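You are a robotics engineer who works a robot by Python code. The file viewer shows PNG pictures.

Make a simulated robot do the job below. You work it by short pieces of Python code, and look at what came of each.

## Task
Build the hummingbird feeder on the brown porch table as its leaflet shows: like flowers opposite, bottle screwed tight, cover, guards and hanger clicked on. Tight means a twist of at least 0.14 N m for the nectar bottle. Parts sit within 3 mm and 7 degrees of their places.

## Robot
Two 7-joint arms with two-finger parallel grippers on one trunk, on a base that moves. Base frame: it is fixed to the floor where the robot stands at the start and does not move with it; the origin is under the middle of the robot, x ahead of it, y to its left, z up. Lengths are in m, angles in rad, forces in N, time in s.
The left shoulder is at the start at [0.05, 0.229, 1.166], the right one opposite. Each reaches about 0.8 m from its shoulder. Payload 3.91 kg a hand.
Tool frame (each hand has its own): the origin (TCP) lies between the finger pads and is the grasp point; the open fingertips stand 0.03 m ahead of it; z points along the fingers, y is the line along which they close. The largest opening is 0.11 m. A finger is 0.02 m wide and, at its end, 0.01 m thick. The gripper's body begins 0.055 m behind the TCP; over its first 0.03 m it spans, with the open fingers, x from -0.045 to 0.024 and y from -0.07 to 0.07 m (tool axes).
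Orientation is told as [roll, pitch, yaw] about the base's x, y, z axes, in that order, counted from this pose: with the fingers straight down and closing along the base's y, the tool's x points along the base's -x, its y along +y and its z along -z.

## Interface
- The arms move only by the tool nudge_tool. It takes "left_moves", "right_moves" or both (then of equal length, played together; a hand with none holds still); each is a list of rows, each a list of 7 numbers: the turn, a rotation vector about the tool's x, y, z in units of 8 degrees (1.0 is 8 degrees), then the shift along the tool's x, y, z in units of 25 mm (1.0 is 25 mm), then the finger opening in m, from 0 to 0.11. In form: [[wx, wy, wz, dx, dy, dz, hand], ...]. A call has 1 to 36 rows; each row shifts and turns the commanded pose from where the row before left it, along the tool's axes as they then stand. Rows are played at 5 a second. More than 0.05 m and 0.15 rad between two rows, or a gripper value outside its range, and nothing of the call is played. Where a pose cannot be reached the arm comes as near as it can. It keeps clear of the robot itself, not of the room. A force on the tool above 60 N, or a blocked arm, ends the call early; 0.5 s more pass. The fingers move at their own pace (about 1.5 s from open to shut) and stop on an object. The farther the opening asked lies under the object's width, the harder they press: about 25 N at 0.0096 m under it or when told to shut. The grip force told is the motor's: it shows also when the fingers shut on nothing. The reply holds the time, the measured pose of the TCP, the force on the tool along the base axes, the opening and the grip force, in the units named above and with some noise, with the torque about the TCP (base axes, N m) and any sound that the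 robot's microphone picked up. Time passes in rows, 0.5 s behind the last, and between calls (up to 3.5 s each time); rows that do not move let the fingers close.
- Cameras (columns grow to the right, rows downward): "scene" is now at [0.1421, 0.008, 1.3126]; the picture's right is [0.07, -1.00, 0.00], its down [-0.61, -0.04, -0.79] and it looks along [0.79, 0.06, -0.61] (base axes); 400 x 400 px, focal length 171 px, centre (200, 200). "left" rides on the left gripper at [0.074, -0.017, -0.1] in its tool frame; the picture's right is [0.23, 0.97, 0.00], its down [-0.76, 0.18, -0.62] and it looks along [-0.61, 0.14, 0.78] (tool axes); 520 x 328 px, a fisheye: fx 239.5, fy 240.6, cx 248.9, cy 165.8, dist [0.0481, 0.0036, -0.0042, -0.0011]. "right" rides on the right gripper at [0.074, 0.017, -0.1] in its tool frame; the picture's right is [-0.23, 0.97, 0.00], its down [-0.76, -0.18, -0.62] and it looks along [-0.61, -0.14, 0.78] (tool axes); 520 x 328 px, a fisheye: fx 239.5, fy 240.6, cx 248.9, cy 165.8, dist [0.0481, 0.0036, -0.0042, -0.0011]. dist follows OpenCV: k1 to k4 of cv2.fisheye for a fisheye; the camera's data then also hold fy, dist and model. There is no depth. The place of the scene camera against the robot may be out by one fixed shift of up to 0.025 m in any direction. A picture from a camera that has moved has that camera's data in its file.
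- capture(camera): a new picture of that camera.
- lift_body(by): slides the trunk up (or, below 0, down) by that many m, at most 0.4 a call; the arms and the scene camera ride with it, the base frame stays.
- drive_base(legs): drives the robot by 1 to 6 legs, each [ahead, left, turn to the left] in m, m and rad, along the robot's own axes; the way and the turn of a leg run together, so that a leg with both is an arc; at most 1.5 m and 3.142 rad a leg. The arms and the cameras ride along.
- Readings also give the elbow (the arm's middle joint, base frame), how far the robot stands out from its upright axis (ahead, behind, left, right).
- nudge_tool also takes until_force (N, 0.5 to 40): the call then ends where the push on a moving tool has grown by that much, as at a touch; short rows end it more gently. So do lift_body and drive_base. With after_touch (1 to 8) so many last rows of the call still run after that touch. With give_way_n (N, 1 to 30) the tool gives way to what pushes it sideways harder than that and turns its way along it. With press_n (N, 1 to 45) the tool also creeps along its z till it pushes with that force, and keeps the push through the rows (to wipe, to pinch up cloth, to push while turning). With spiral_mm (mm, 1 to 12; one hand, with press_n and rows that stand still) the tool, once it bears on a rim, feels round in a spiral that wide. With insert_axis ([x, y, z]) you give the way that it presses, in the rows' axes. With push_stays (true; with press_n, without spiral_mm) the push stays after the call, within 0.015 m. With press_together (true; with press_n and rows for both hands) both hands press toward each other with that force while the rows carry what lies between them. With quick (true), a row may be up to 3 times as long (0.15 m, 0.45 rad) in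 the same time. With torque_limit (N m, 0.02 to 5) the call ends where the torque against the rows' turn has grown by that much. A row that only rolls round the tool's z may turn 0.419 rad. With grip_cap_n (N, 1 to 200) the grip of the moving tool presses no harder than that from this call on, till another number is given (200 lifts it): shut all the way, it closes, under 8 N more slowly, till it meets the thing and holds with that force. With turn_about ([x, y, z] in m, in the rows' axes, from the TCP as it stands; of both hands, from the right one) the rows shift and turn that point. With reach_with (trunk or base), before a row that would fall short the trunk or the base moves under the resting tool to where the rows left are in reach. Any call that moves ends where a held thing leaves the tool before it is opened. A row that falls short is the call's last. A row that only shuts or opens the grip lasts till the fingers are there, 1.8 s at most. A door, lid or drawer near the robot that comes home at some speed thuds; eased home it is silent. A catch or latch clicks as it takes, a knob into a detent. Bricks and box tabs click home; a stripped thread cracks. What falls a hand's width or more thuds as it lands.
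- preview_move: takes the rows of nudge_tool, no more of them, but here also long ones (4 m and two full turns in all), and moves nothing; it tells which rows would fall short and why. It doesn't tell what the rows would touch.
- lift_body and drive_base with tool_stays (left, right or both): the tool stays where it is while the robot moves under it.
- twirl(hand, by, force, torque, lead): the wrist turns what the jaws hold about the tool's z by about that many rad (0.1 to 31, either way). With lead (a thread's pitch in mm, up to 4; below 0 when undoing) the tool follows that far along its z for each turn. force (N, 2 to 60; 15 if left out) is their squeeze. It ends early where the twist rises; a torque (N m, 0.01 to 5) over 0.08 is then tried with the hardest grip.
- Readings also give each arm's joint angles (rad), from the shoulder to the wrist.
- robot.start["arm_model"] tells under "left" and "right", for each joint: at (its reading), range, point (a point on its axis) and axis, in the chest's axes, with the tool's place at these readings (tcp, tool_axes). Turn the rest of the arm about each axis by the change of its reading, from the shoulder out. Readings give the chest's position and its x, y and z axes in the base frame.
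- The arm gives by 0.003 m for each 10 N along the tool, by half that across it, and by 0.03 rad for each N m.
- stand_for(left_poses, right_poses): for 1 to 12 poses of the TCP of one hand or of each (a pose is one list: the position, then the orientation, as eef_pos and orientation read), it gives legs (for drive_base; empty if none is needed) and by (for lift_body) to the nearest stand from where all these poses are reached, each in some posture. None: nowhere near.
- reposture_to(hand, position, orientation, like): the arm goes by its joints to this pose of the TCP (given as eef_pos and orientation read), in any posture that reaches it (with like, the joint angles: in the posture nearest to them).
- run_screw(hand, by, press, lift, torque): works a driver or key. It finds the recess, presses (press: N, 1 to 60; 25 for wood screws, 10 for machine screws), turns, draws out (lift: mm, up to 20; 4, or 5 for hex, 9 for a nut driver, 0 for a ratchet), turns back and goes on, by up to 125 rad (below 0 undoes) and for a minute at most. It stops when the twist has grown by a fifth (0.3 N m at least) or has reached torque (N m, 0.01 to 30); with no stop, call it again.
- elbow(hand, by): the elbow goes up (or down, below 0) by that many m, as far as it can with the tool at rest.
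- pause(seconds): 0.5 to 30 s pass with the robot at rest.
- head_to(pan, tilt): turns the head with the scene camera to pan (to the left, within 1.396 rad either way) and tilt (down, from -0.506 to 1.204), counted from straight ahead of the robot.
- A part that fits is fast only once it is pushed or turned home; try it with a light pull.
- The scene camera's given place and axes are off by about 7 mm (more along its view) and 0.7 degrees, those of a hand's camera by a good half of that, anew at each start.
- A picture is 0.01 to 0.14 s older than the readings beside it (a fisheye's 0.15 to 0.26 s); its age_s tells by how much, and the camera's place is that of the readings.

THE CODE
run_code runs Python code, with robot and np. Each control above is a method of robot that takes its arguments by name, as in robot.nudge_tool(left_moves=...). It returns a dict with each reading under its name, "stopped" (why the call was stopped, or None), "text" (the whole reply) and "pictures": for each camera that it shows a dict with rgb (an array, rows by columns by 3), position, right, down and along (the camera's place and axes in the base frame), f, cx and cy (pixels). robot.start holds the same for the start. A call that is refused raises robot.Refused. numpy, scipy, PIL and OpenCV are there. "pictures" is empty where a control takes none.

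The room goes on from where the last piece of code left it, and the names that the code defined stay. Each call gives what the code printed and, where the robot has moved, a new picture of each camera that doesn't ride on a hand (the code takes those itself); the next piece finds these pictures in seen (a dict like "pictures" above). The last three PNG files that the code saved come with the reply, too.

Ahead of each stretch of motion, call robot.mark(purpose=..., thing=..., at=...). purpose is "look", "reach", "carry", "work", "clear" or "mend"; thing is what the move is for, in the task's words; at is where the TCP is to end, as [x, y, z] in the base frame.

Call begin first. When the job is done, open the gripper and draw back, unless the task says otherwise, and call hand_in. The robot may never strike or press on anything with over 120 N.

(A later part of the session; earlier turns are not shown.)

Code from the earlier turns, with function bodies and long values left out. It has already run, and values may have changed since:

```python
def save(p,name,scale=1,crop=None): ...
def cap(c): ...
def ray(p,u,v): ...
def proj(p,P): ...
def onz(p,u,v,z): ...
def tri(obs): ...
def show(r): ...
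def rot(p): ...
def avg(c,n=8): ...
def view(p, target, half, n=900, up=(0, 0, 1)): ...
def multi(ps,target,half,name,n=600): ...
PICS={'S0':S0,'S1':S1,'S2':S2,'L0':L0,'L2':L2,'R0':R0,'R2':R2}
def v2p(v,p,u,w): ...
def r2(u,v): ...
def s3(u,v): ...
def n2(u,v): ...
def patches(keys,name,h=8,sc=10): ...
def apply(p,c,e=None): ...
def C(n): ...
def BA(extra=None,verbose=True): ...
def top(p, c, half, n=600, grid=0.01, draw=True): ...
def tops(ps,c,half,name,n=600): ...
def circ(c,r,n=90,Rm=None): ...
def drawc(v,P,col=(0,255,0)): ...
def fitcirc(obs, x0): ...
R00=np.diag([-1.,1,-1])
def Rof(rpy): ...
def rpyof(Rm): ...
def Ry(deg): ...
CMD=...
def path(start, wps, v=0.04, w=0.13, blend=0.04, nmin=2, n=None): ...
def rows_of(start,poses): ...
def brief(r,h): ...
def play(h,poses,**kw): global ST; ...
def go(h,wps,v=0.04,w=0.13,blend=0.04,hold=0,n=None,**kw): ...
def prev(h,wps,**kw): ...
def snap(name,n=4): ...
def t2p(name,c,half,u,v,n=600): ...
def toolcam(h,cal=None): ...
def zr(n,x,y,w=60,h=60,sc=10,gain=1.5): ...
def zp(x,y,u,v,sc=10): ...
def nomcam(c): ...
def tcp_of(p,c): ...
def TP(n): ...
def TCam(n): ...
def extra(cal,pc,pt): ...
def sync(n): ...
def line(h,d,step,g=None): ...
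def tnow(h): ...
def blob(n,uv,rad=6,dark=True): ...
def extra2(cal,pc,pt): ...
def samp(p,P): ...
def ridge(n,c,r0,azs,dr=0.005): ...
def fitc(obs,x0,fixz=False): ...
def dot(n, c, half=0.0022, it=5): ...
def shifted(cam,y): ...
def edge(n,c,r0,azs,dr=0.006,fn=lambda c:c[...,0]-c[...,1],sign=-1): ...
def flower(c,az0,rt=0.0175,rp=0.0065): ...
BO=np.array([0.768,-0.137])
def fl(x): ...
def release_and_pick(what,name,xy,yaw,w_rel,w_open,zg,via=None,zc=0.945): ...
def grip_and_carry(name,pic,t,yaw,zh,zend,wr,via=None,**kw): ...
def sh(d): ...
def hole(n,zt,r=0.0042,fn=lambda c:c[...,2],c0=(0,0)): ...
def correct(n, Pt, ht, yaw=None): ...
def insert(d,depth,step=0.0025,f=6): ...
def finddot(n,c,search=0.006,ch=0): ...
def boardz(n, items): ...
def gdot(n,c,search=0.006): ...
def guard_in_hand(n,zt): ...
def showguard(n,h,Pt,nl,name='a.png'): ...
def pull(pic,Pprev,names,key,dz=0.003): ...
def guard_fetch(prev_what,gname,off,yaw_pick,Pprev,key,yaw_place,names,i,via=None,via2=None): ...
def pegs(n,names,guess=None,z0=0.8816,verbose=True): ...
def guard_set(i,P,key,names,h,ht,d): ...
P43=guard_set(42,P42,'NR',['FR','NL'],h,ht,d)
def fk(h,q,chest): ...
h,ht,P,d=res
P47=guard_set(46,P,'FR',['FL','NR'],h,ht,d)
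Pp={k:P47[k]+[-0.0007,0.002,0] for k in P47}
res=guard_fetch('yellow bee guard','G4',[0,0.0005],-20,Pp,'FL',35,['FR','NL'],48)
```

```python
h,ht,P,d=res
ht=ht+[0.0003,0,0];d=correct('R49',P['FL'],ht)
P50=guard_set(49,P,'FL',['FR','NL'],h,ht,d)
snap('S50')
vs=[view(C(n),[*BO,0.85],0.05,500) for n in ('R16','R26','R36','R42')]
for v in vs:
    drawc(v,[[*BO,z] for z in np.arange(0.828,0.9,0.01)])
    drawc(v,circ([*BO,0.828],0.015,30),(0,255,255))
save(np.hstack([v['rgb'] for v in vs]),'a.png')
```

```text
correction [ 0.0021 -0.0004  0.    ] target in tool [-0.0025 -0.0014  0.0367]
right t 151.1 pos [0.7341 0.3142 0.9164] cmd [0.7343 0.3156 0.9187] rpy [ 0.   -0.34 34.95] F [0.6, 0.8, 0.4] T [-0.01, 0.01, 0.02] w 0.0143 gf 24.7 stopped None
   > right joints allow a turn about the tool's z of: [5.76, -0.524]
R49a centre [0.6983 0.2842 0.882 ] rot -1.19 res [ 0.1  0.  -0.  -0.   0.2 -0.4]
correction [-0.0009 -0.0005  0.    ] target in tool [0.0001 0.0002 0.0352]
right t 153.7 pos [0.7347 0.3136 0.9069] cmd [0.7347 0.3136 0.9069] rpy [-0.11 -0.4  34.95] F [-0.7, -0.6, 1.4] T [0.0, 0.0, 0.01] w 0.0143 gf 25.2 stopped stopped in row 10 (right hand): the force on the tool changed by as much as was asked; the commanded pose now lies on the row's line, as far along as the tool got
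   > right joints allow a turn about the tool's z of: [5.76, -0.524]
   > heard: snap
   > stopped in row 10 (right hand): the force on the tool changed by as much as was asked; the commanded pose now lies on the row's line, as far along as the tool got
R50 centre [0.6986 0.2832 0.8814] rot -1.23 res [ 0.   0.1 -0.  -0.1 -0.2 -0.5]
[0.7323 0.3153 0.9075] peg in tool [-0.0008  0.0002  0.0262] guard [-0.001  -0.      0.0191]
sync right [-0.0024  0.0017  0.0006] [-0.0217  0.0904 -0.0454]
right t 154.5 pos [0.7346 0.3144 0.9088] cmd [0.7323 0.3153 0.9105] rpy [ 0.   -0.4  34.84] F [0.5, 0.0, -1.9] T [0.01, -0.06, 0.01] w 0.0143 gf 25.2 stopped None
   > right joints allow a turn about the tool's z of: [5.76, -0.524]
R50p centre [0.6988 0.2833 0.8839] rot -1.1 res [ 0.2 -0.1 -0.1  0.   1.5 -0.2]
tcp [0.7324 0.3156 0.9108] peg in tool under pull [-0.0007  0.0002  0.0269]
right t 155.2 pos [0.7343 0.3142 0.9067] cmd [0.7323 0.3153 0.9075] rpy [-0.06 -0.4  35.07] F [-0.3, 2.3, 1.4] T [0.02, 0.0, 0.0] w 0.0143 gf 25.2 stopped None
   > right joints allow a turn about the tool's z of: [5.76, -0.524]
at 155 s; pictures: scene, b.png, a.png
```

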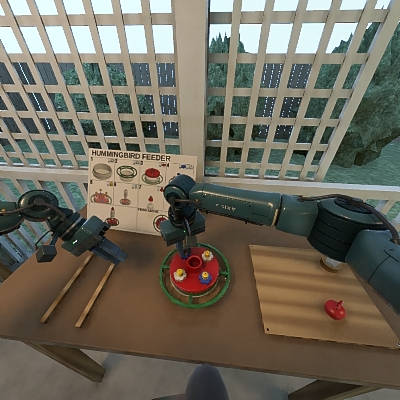

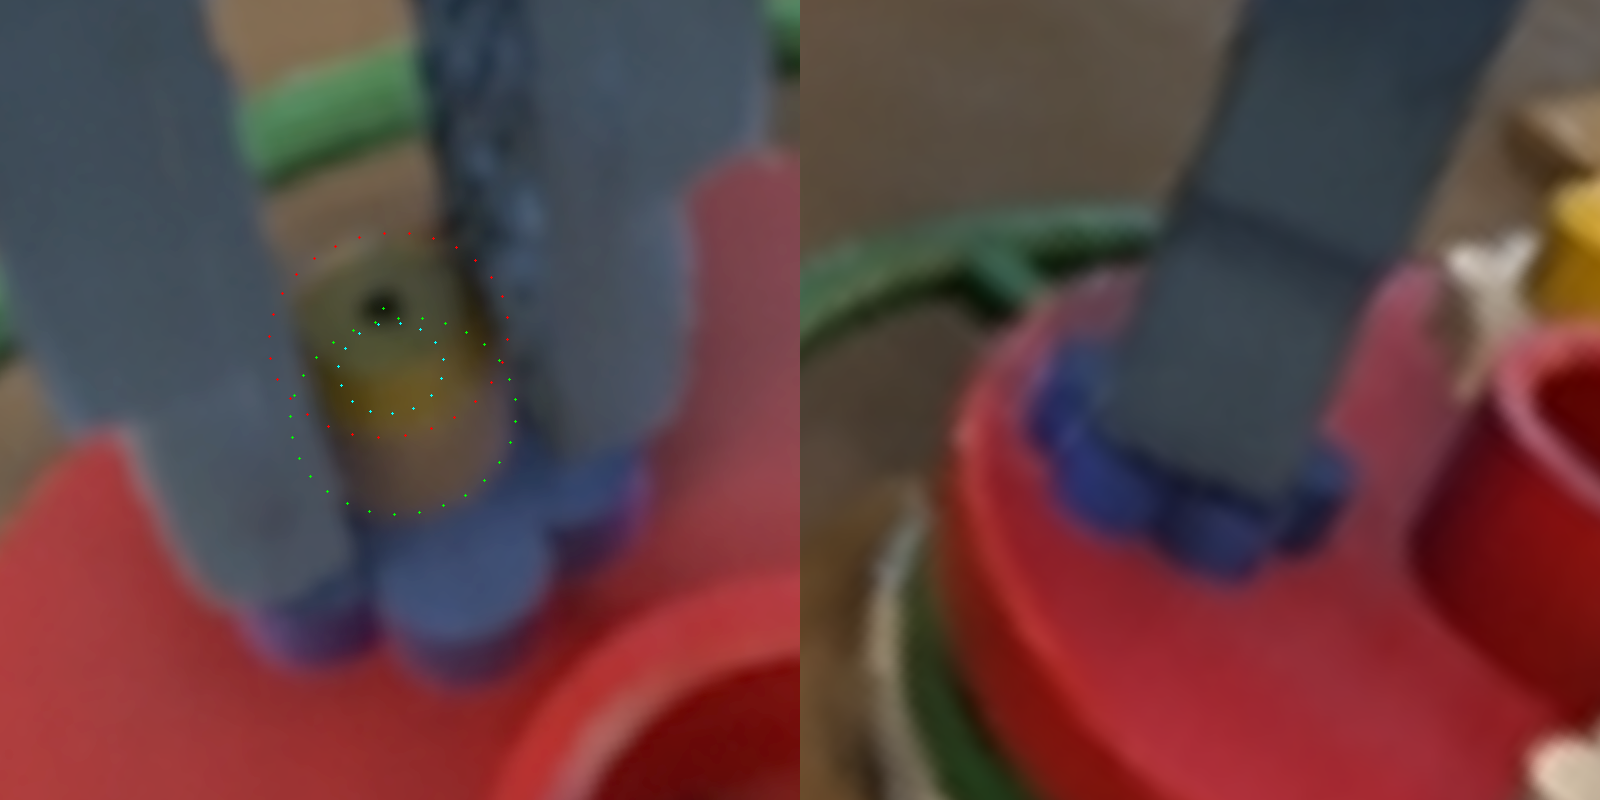

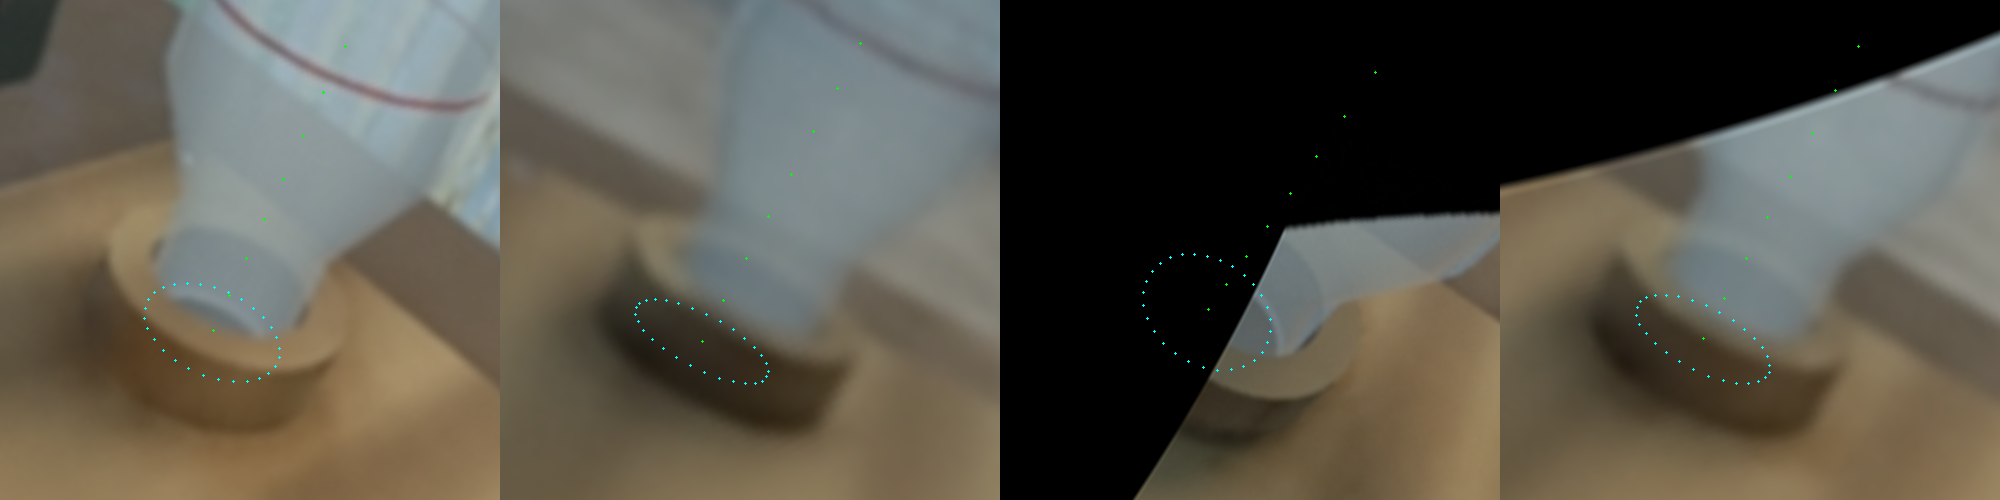

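```python
GUARDED={'NL','NR','FR','FL'}
p,Rm,g=CMD['right']
robot.mark(purpose="clear",thing="yellow bee guard",at=fl(p+[0,0,0.085]))
play('right',[(p,Rm,0.028)]*2)
r=robot.lift_body(by=0.085);ST=r
for h_ in ('left','right'):
    CMD[h_][0]=CMD[h_][0]+[0,0,0.085];brief(r,h_);tnow(h_)
print(r['chest position'],r['trunk travel left (down, up)'])
snap('S51');snap('L51');snap('R51')
save(np.vstack([rot(PICS['L51']),rot(PICS['R51'])]),'r.png',2)
BO=np.array([0.7675,-0.1375])
wp=[([0.745,0.15,1.075],None,0.06),([*BO,1.085],Ry(0),0.08),([*BO,1.04],None,None)]
q=prev('right',wp+[([*BO,0.98],None,None)])
```

```text
right t 155.9 pos [0.7339 0.3141 0.9048] cmd [0.7323 0.3153 0.9075] rpy [-0.52 -0.11 35.07] F [-0.4, -0.3, -0.1] T [-0.04, -0.03, -0.01] w 0.0282 gf 0.0 stopped None
   > right joints allow a turn about the tool's z of: [5.76, -0.524]
left t 157.6 pos [0.6699 0.4884 1.0171] cmd [0.67   0.4893 1.018 ] rpy [-40.16   0.11  -0.17] F [0.1, 0.0, -0.3] T [0.02, 0.01, -0.02] w 0.0187 gf 0.1 stopped None
cam-tcp [0.6706 0.489  1.0172] [-40.09   0.14  -0.12]
right t 157.6 pos [0.7336 0.3147 0.9917] cmd [0.7323 0.3153 0.9925] rpy [-0.46 -0.06 34.95] F [0.3, 0.0, 0.2] T [0.0, 0.02, 0.02] w 0.0282 gf 0.1 stopped None
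cam-tcp [0.7322 0.3146 0.9911] [-0.52 -0.11 34.88]
[0.2739, 0.2404, 1.25] [-0.471, 0.032]
17 rows: every row is in reach
at 158 s; pictures: scene, r.png
```

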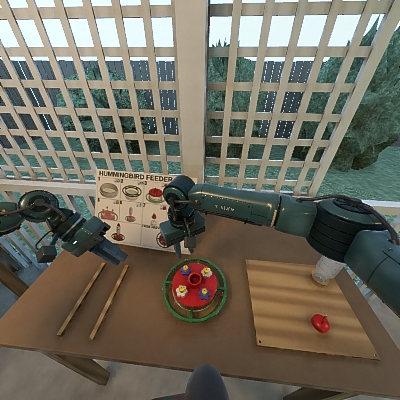

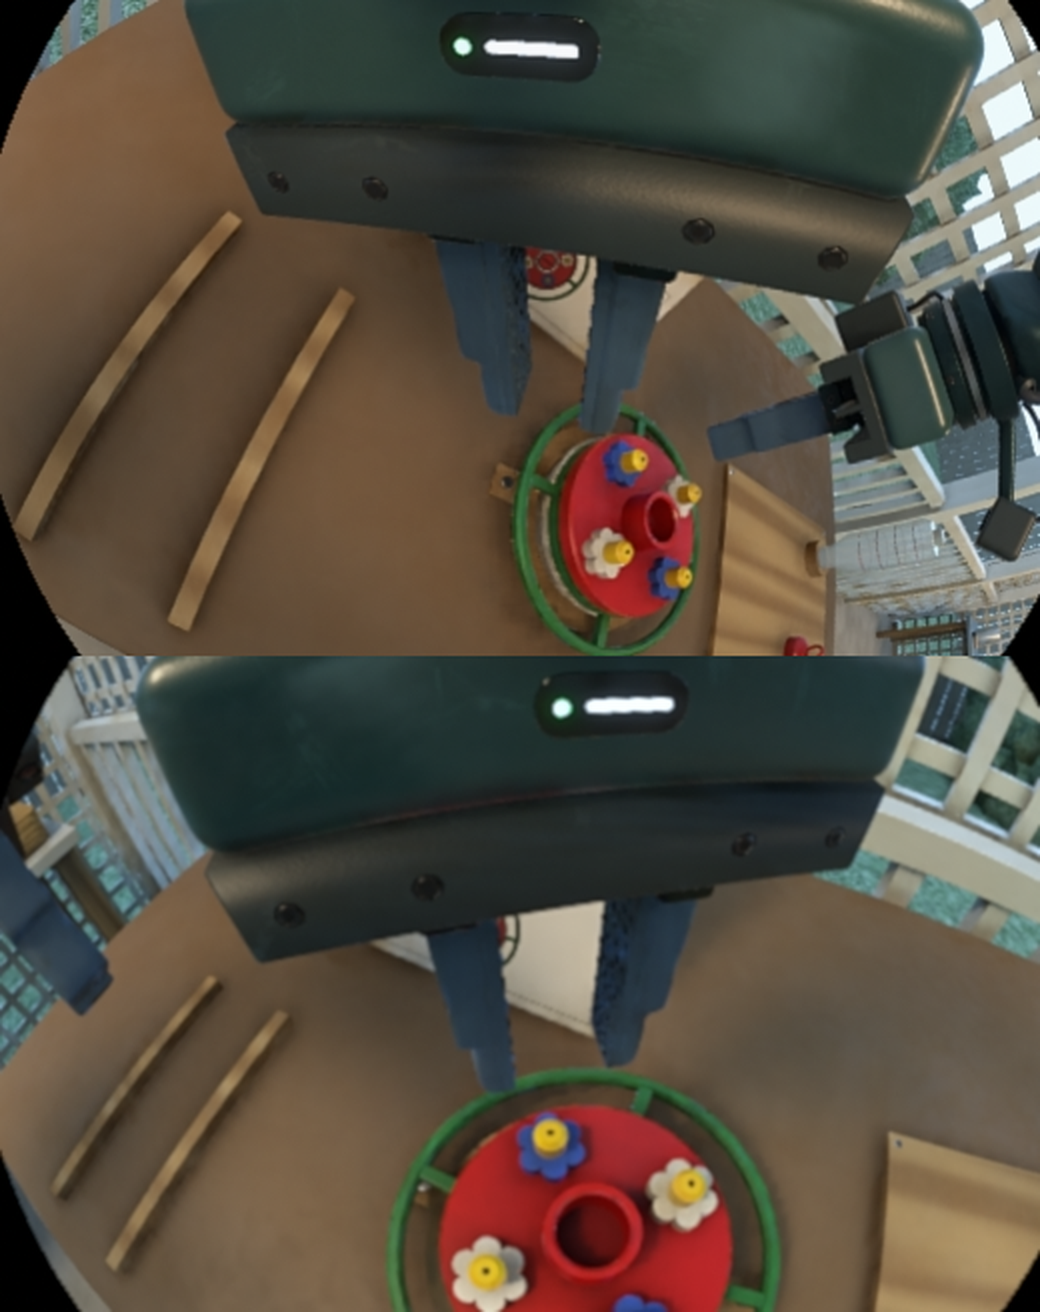

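```python
CMD['right'][1]=TP('R51')[1]
robot.mark(purpose="reach",thing="nectar bottle",at=fl([*BO,0.98]))
r=go('right',wp,blend=0.03,hold=2)
snap('R52');snap('L52');snap('S52')
p,Rt=TP('R52');print(p,np.degrees(rpyof(Rt)))
save(rot(PICS['R52']),'r.png',2)
def drawbottle(v,b,Rm=np.eye(3),col=(0,255,0)):
    for z,r_ in ((0,0.015),(0.024,0.015),(0.062,0.028),(0.168,0.028),(0.186,0.01)): drawc(v,circ(np.array(b)+Rm@[0,0,z],r_,36,Rm),col)
vs=[view(C(n),[*BO,z],hw,600) for n,z,hw in (('R52',0.96,0.07),('L52',0.92,0.11),('S52',0.92,0.11))]
for v in vs: drawbottle(v,[*BO,0.828])
save(np.hstack([v['rgb'] for v in vs]),'a.png')
save(view(C('L52'),[0.6985,0.2825,0.875],0.075,900),'b.png')
```

```text
right t 161.1 pos [ 0.7693 -0.1407  1.0366] cmd [ 0.7675 -0.1375  1.04  ] rpy [0.4  0.4  0.29] F [0.0, 0.4, 0.3] T [0.02, -0.01, -0.02] w 0.08 gf 0.0 stopped None
   > right joints allow a turn about the tool's z of: [5.585, -0.175]
[ 0.7689 -0.1388  1.0365] [0.3184 0.2788 0.3183]
at 161 s; pictures: scene, r.png, a.png, b.png
```

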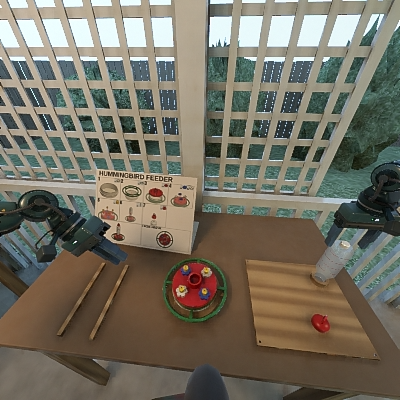

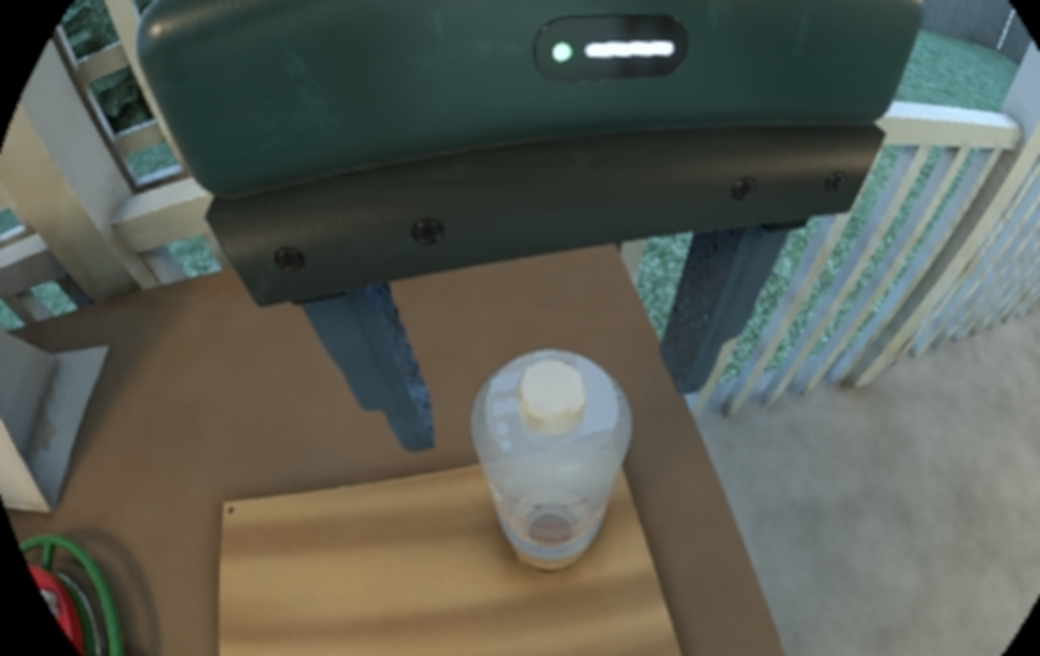

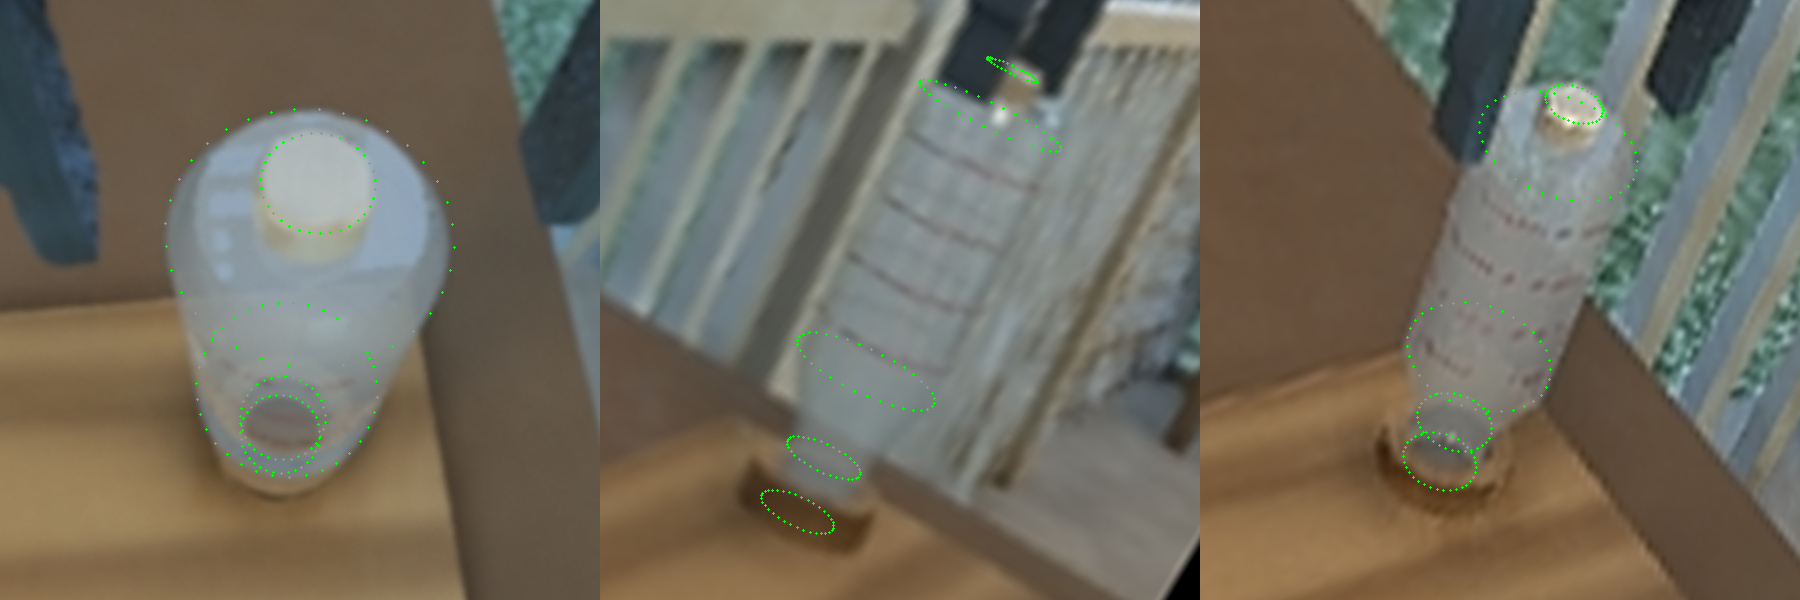

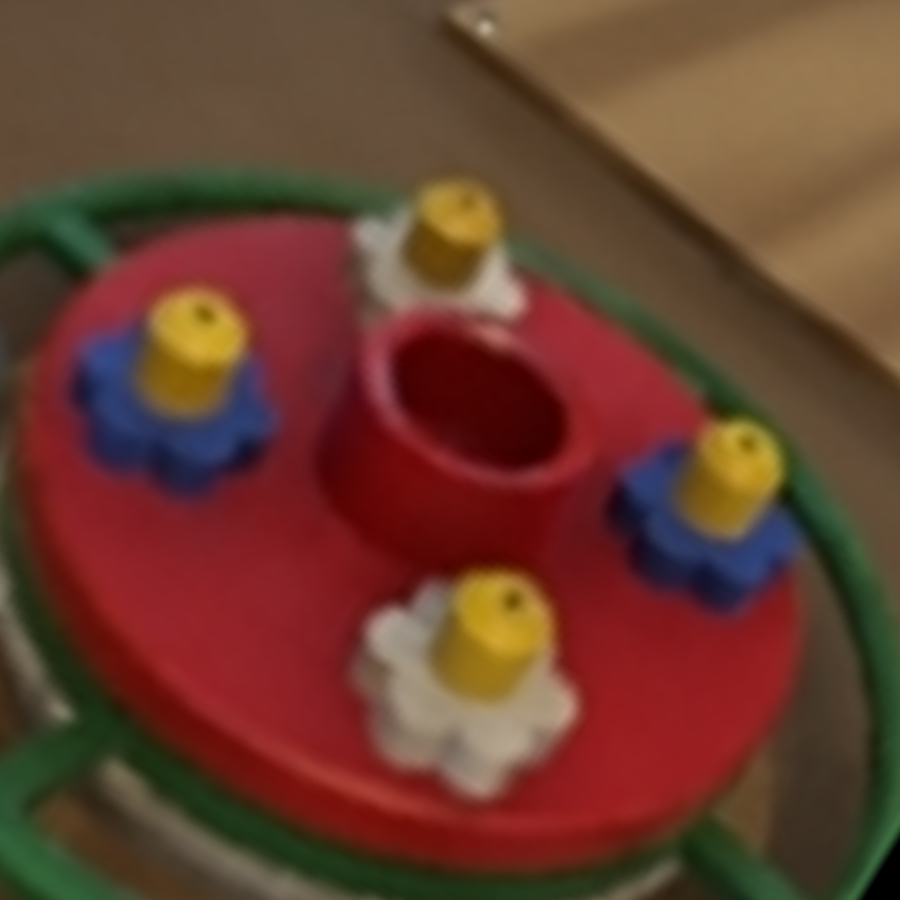

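```python
sync('R52')
r=go('right',[([0.767,-0.1373,1.02],Ry(0),None),([0.767,-0.1373,0.98],None,None)],v=0.025,hold=2)
snap('R53');snap('L53');snap('S53')
p,Rt=TP('R53');print(p,np.degrees(rpyof(Rt)))
vs=[view(C(n),[*BO,z],hw,600) for n,z,hw in (('R53',0.975,0.06),('L53',0.98,0.06),('S53',0.98,0.06))]
for v in vs: drawbottle(v,p+Rt@[0,0,p[2]-0.828],Rt@R00)
save(np.hstack([v['rgb'] for v in vs]),'a.png')
tops([C('R52'),C('R53')],[0.767,-0.1373,1.014],0.02,'b.png')
```

```text
sync right [ 0.0014 -0.0013 -0.0035] [0.3176 0.2797 0.3175]
right t 162.7 pos [ 0.7689 -0.1379  0.9803] cmd [ 0.767  -0.1373  0.98  ] rpy [-0.11  0.11 -0.11] F [0.2, -1.0, -0.3] T [-0.01, 0.02, 0.02] w 0.08 gf 0.1 stopped None
   > right joints allow a turn about the tool's z of: [5.585, -0.175]
[ 0.767  -0.1371  0.9815] [-0.104  -0.1036 -0.1529]
at 163 s; pictures: scene, a.png, b.png
```

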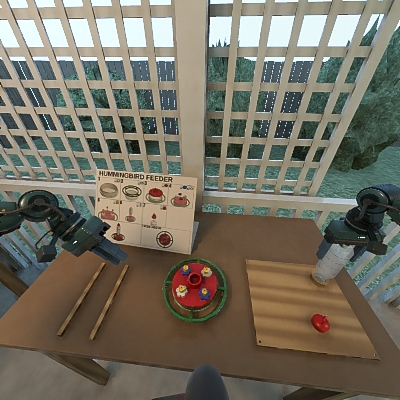

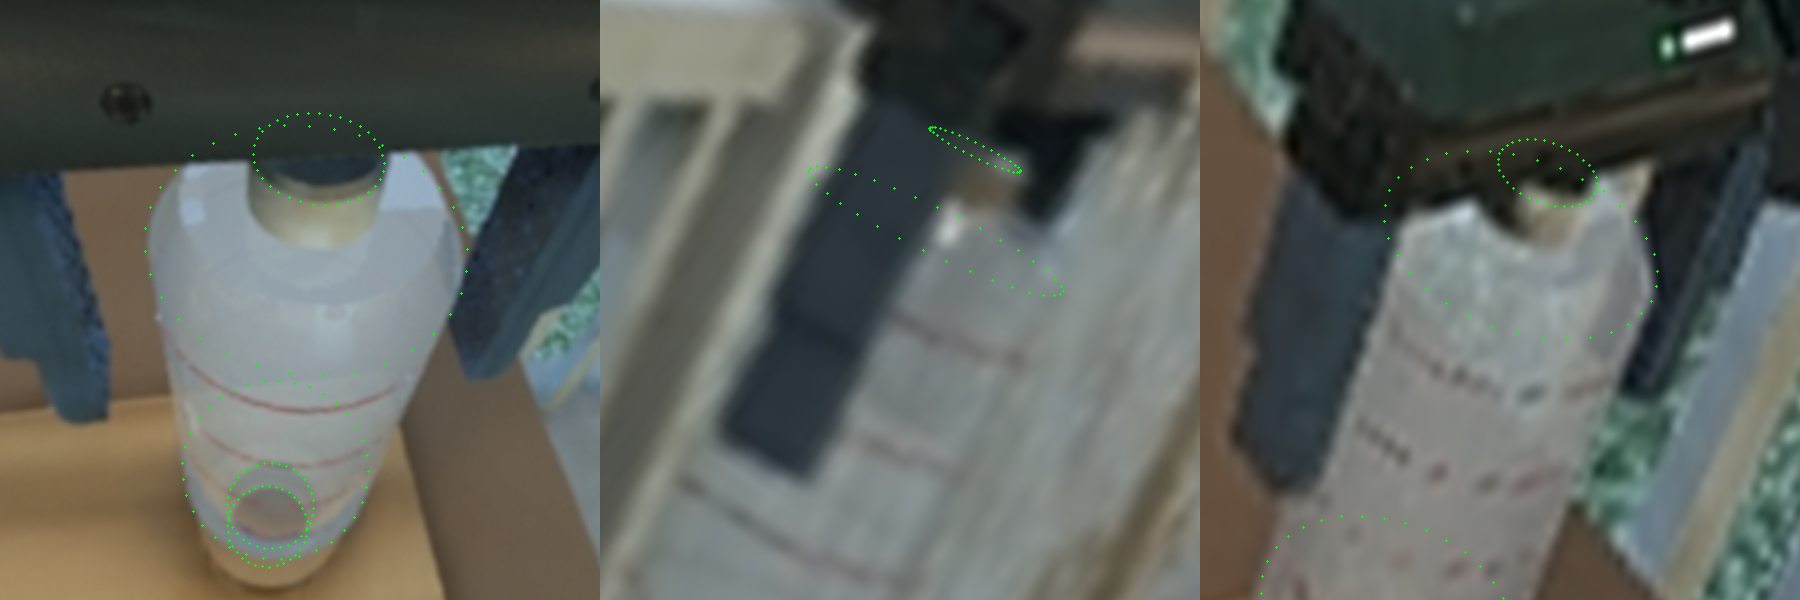

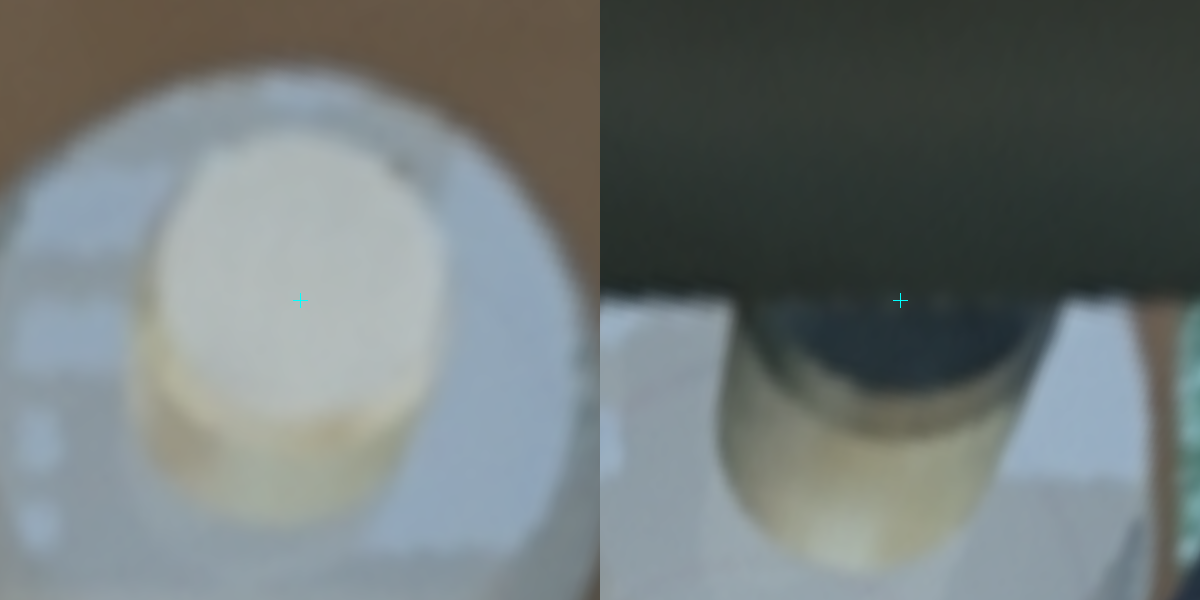

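```python
p,Rm,g=CMD['right']
r=play('right',[(p,Rm,0.048)]*3)
snap('R54',3)
SC=np.array([0.6987,0.2835])
robot.mark(purpose="carry",thing="nectar bottle",at=fl([*SC,1.03]))
wp=[(p+[0,0,0.10],None,None),([*SC,1.085],Ry(50),None),([*SC,1.048],None,None)]
q=prev('right',wp)
if 0.05<r['right_gripper_width']<0.062 and 'every row' in q['text']:
    r=go('right',wp,v=0.035,blend=0.04,hold=2)
    snap('R55');snap('L55');snap('S55')
    p,Rt=TP('R55');print(p,np.degrees(rpyof(Rt)))
    save(np.vstack([rot(PICS['R54']),rot(PICS['R55'])]),'r.png',2)
    LB=0.9812-0.828
    vs=[view(C(n),[*SC,0.895],0.06,600) for n in ('R55','L55','S55')]
    for v in vs: drawbottle(v,p+Rt@[0,0,LB],Rt@R00);drawc(v,circ([*SC,0.8865],0.0213,36),(0,255,255))
    save(np.hstack([v['rgb'] for v in vs]),'a.png')
```

```text
right t 164.1 pos [ 0.769  -0.1379  0.9802] cmd [ 0.767  -0.1373  0.98  ] rpy [-0.11  0.11 -0.11] F [0.7, 0.5, 0.1] T [-0.02, 0.03, 0.0] w 0.0552 gf 15.5 stopped None
   > right joints allow a turn about the tool's z of: [5.585, -0.175]
16 rows: every row is in reach
right t 168.2 pos [0.7003 0.2834 1.0471] cmd [0.6987 0.2835 1.048 ] rpy [ 0.06 -0.17 49.85] F [-0.5, 0.2, -0.1] T [0.02, -0.01, 0.0] w 0.0552 gf 15.1 stopped None
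   > right joints allow a turn about the tool's z of: [5.585, -0.349]
[0.6986 0.2847 1.047 ] [-0.0689 -0.0888 49.7576]
at 168 s; pictures: scene, r.png, a.png
```

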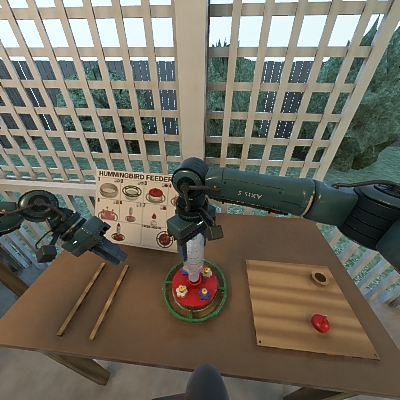

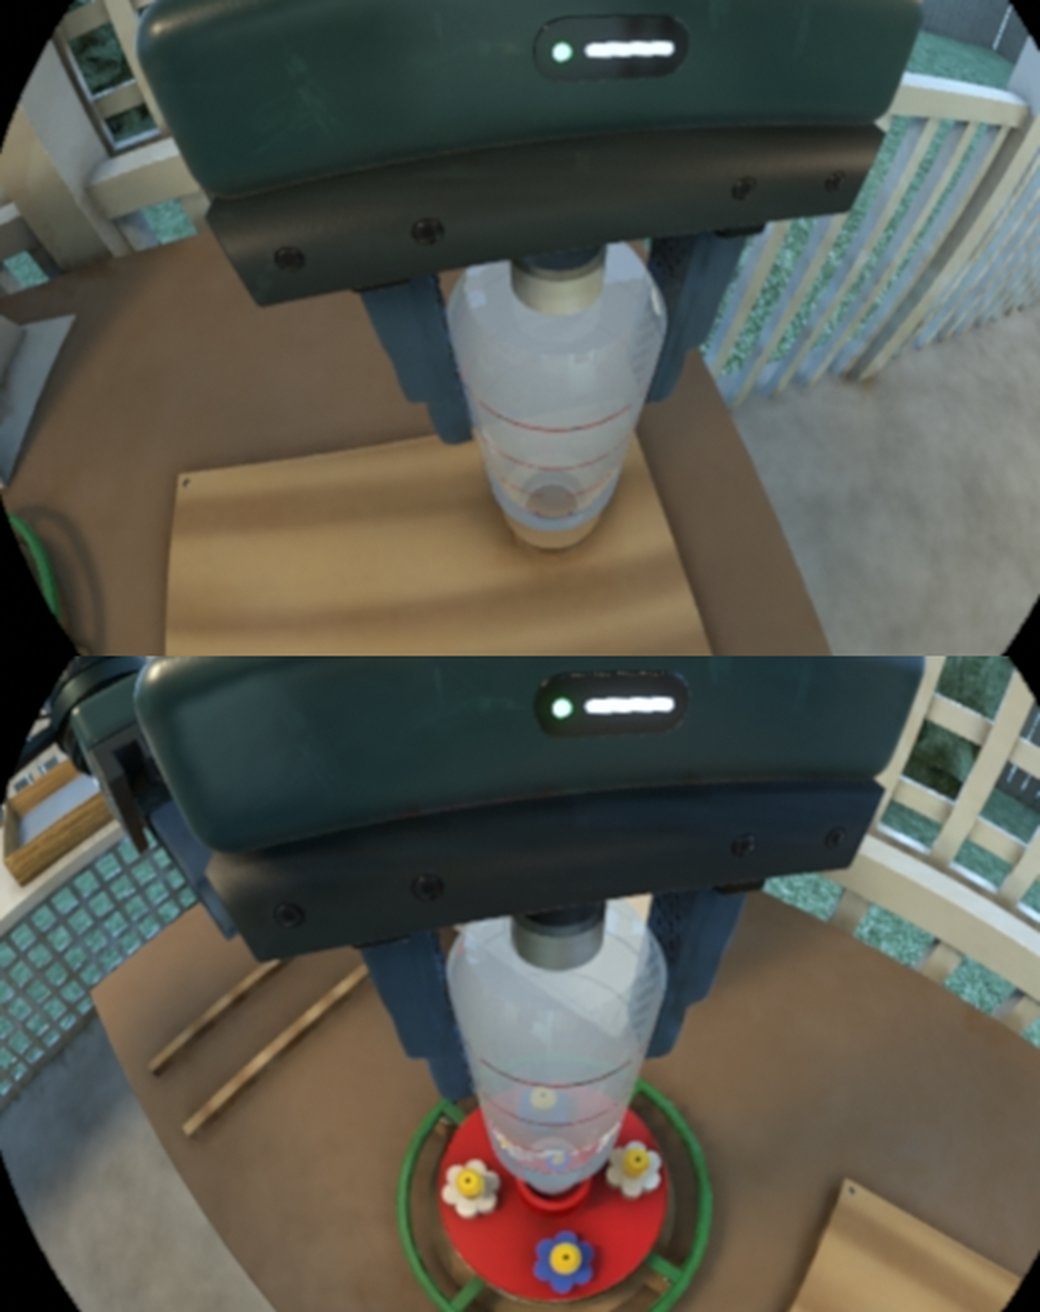

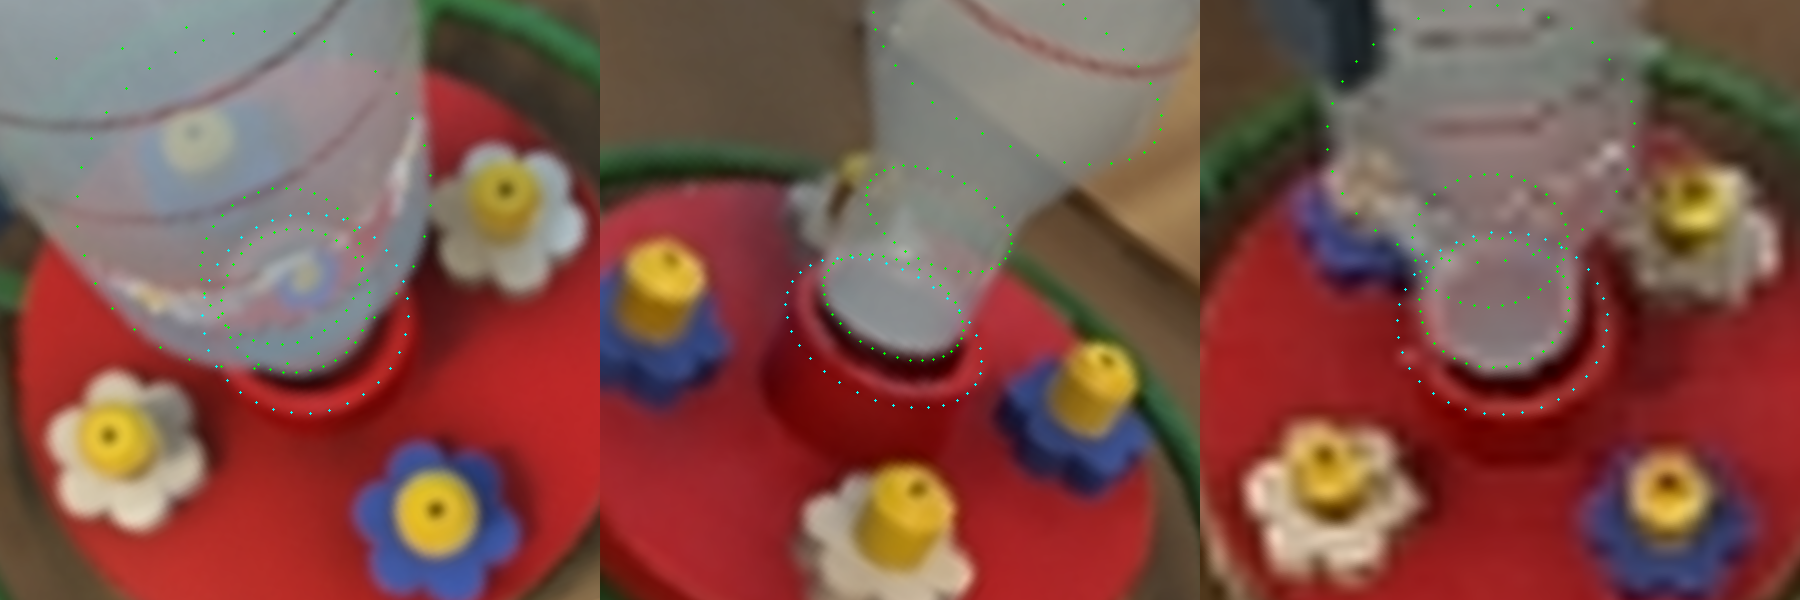

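```python
P55=pegs('R55',['FR','NL','NR'],guess=P50)
sync('R55')
p,Rm,g=CMD['right']
Rv=Ry(49.8);t=np.array([P55['C'][0],P55['C'][1],p[2]]);d=t-p;print(d)
d=np.clip(d,-0.0015,0.0015)
ps=[(p+d+[0,0,-0.001],Rv,g)]+[(p+d+[0,0,-0.001-0.0025*(i+1)],Rv,g) for i in range(13)]
r=play('right',ps,until_force=3.5)
snap('R56');snap('L56');snap('S56')
p,Rt=TP('R56');print(p,np.degrees(rpyof(Rt)))
P56=pegs('R56',['FR','NL','NR'],guess=P55);print(Rt.T@(P56['C']-p))
vs=[view(C(n),[*SC,0.895],0.06,600) for n in ('R56','L56','S56')]
for v in vs: drawbottle(v,p+Rt@[0,0,LB],Rt@R00)
save(np.hstack([v['rgb'] for v in vs]),'a.png')
```

```text
R55 centre [0.6981 0.2822 0.8819] rot -1.25 res [ 0.5  0.2 -0.2  0.2 -0.3 -0.4  0.2 -0.5]
sync right [-0.0001  0.0012 -0.001 ] [ 0.0235 -0.1099 -0.2425]
[-0.0005 -0.0026  0.    ]
right t 170.9 pos [0.6997 0.2805 1.0264] cmd [0.6997 0.2805 1.0264] rpy [ 0.06  0.11 49.9 ] F [-0.2, -0.1, -0.6] T [-0.01, 0.0, 0.05] w 0.0552 gf 15.5 stopped stopped in row 11 (right hand): the force on the tool changed by as much as was asked; the commanded pose now lies on the row's line, as far along as the tool got
   > right joints allow a turn about the tool's z of: [5.76, -0.349]
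   > stopped in row 11 (right hand): the force on the tool changed by as much as was asked; the commanded pose now lies on the row's line, as far along as the tool got
[0.6985 0.2823 1.0274] [-0.0258 -0.0115 49.7858]
R56 centre [0.699  0.2822 0.8825] rot -1.28 res [ 0.4 -0.  -0.1 -0.  -0.2 -0.   0.6 -0.6]
[-0.0002 -0.0004  0.145 ]
at 171 s; pictures: scene, a.png
```

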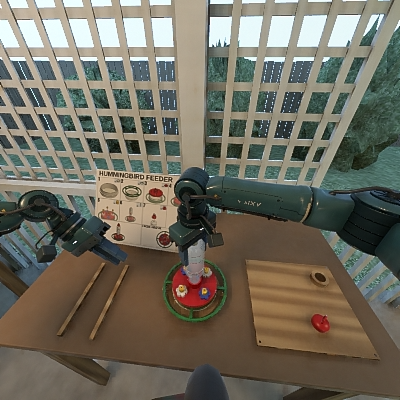

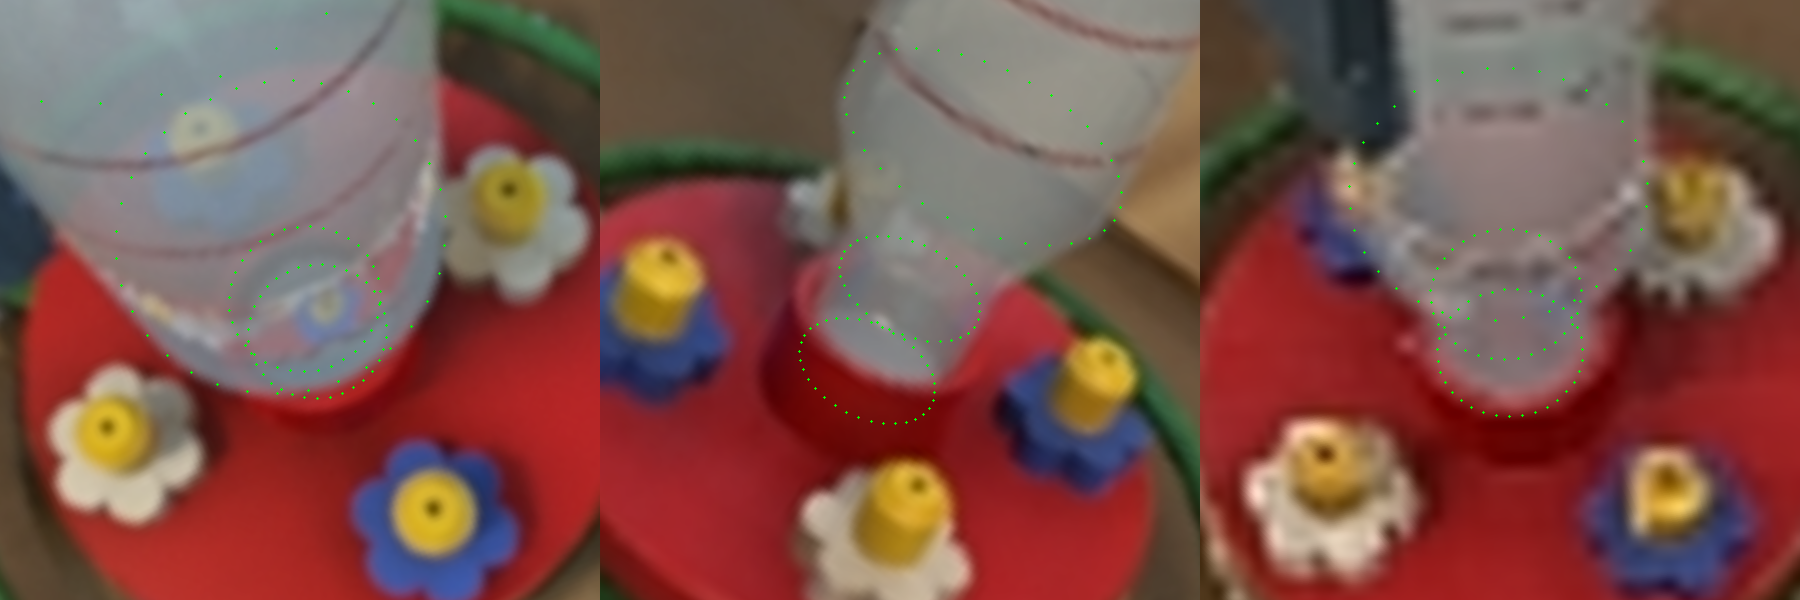

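```python
sync('R56');sync('L56')
RH=Rof([np.radians(-50),0,0])
cpt=np.array([0.6995,0.2825+0.053,0.866]);off=RH@np.array([0,0.0085,0.029])
ph=cpt-off;print(ph)
wp=[(ph+[0,0.02,0.045],RH,0.0),(ph+[0,0,0.012],None,None)]
q=prev('left',wp+[(ph-[0,0,0.005],None,None)])
if 'every row' in q['text']:
    robot.mark(purpose="reach",thing="red cover, to hold the feeder still",at=fl(ph))
    r=go('left',wp,v=0.03,blend=0.02,hold=2)
    print(r['left_joint angles'],r['chest position'],r['right_ft_force'],r['right_torque'])
    snap('R57');snap('L57');snap('S57')
    save(np.vstack([rot(PICS['L57']),rot(PICS['R57'])]),'r.png',2)
    multi([C('S57'),C('R57')],[0.699,0.33,0.9],0.1,'a.png',800)
```

```text
sync right [-0.0012  0.0018  0.001 ] [ 0.0428 -0.1448 -0.1188]
sync left [ 0.0012 -0.0005 -0.0003] [-0.1155  0.1566 -0.1308]
[0.6995 0.3523 0.8912]
7 rows: every row is in reach
left t 173.2 pos [0.6993 0.3525 0.9038] cmd [0.6995 0.3523 0.9032] rpy [-49.68  -0.06  -0.17] F [0.3, -0.6, 0.4] T [-0.02, -0.01, 0.0] w 0.0 gf 17.2 stopped None
   > left joints allow a turn about the tool's z of: [0.175, -6.283]
[0.986, 0.887, -1.51, 1.679, -1.115, 0.709, -2.827] [0.2736, 0.2403, 1.2499] [-0.7, 0.1, 0.0] [0.02, 0.03, 0.03]
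at 173 s; pictures: scene, r.png, a.png
```

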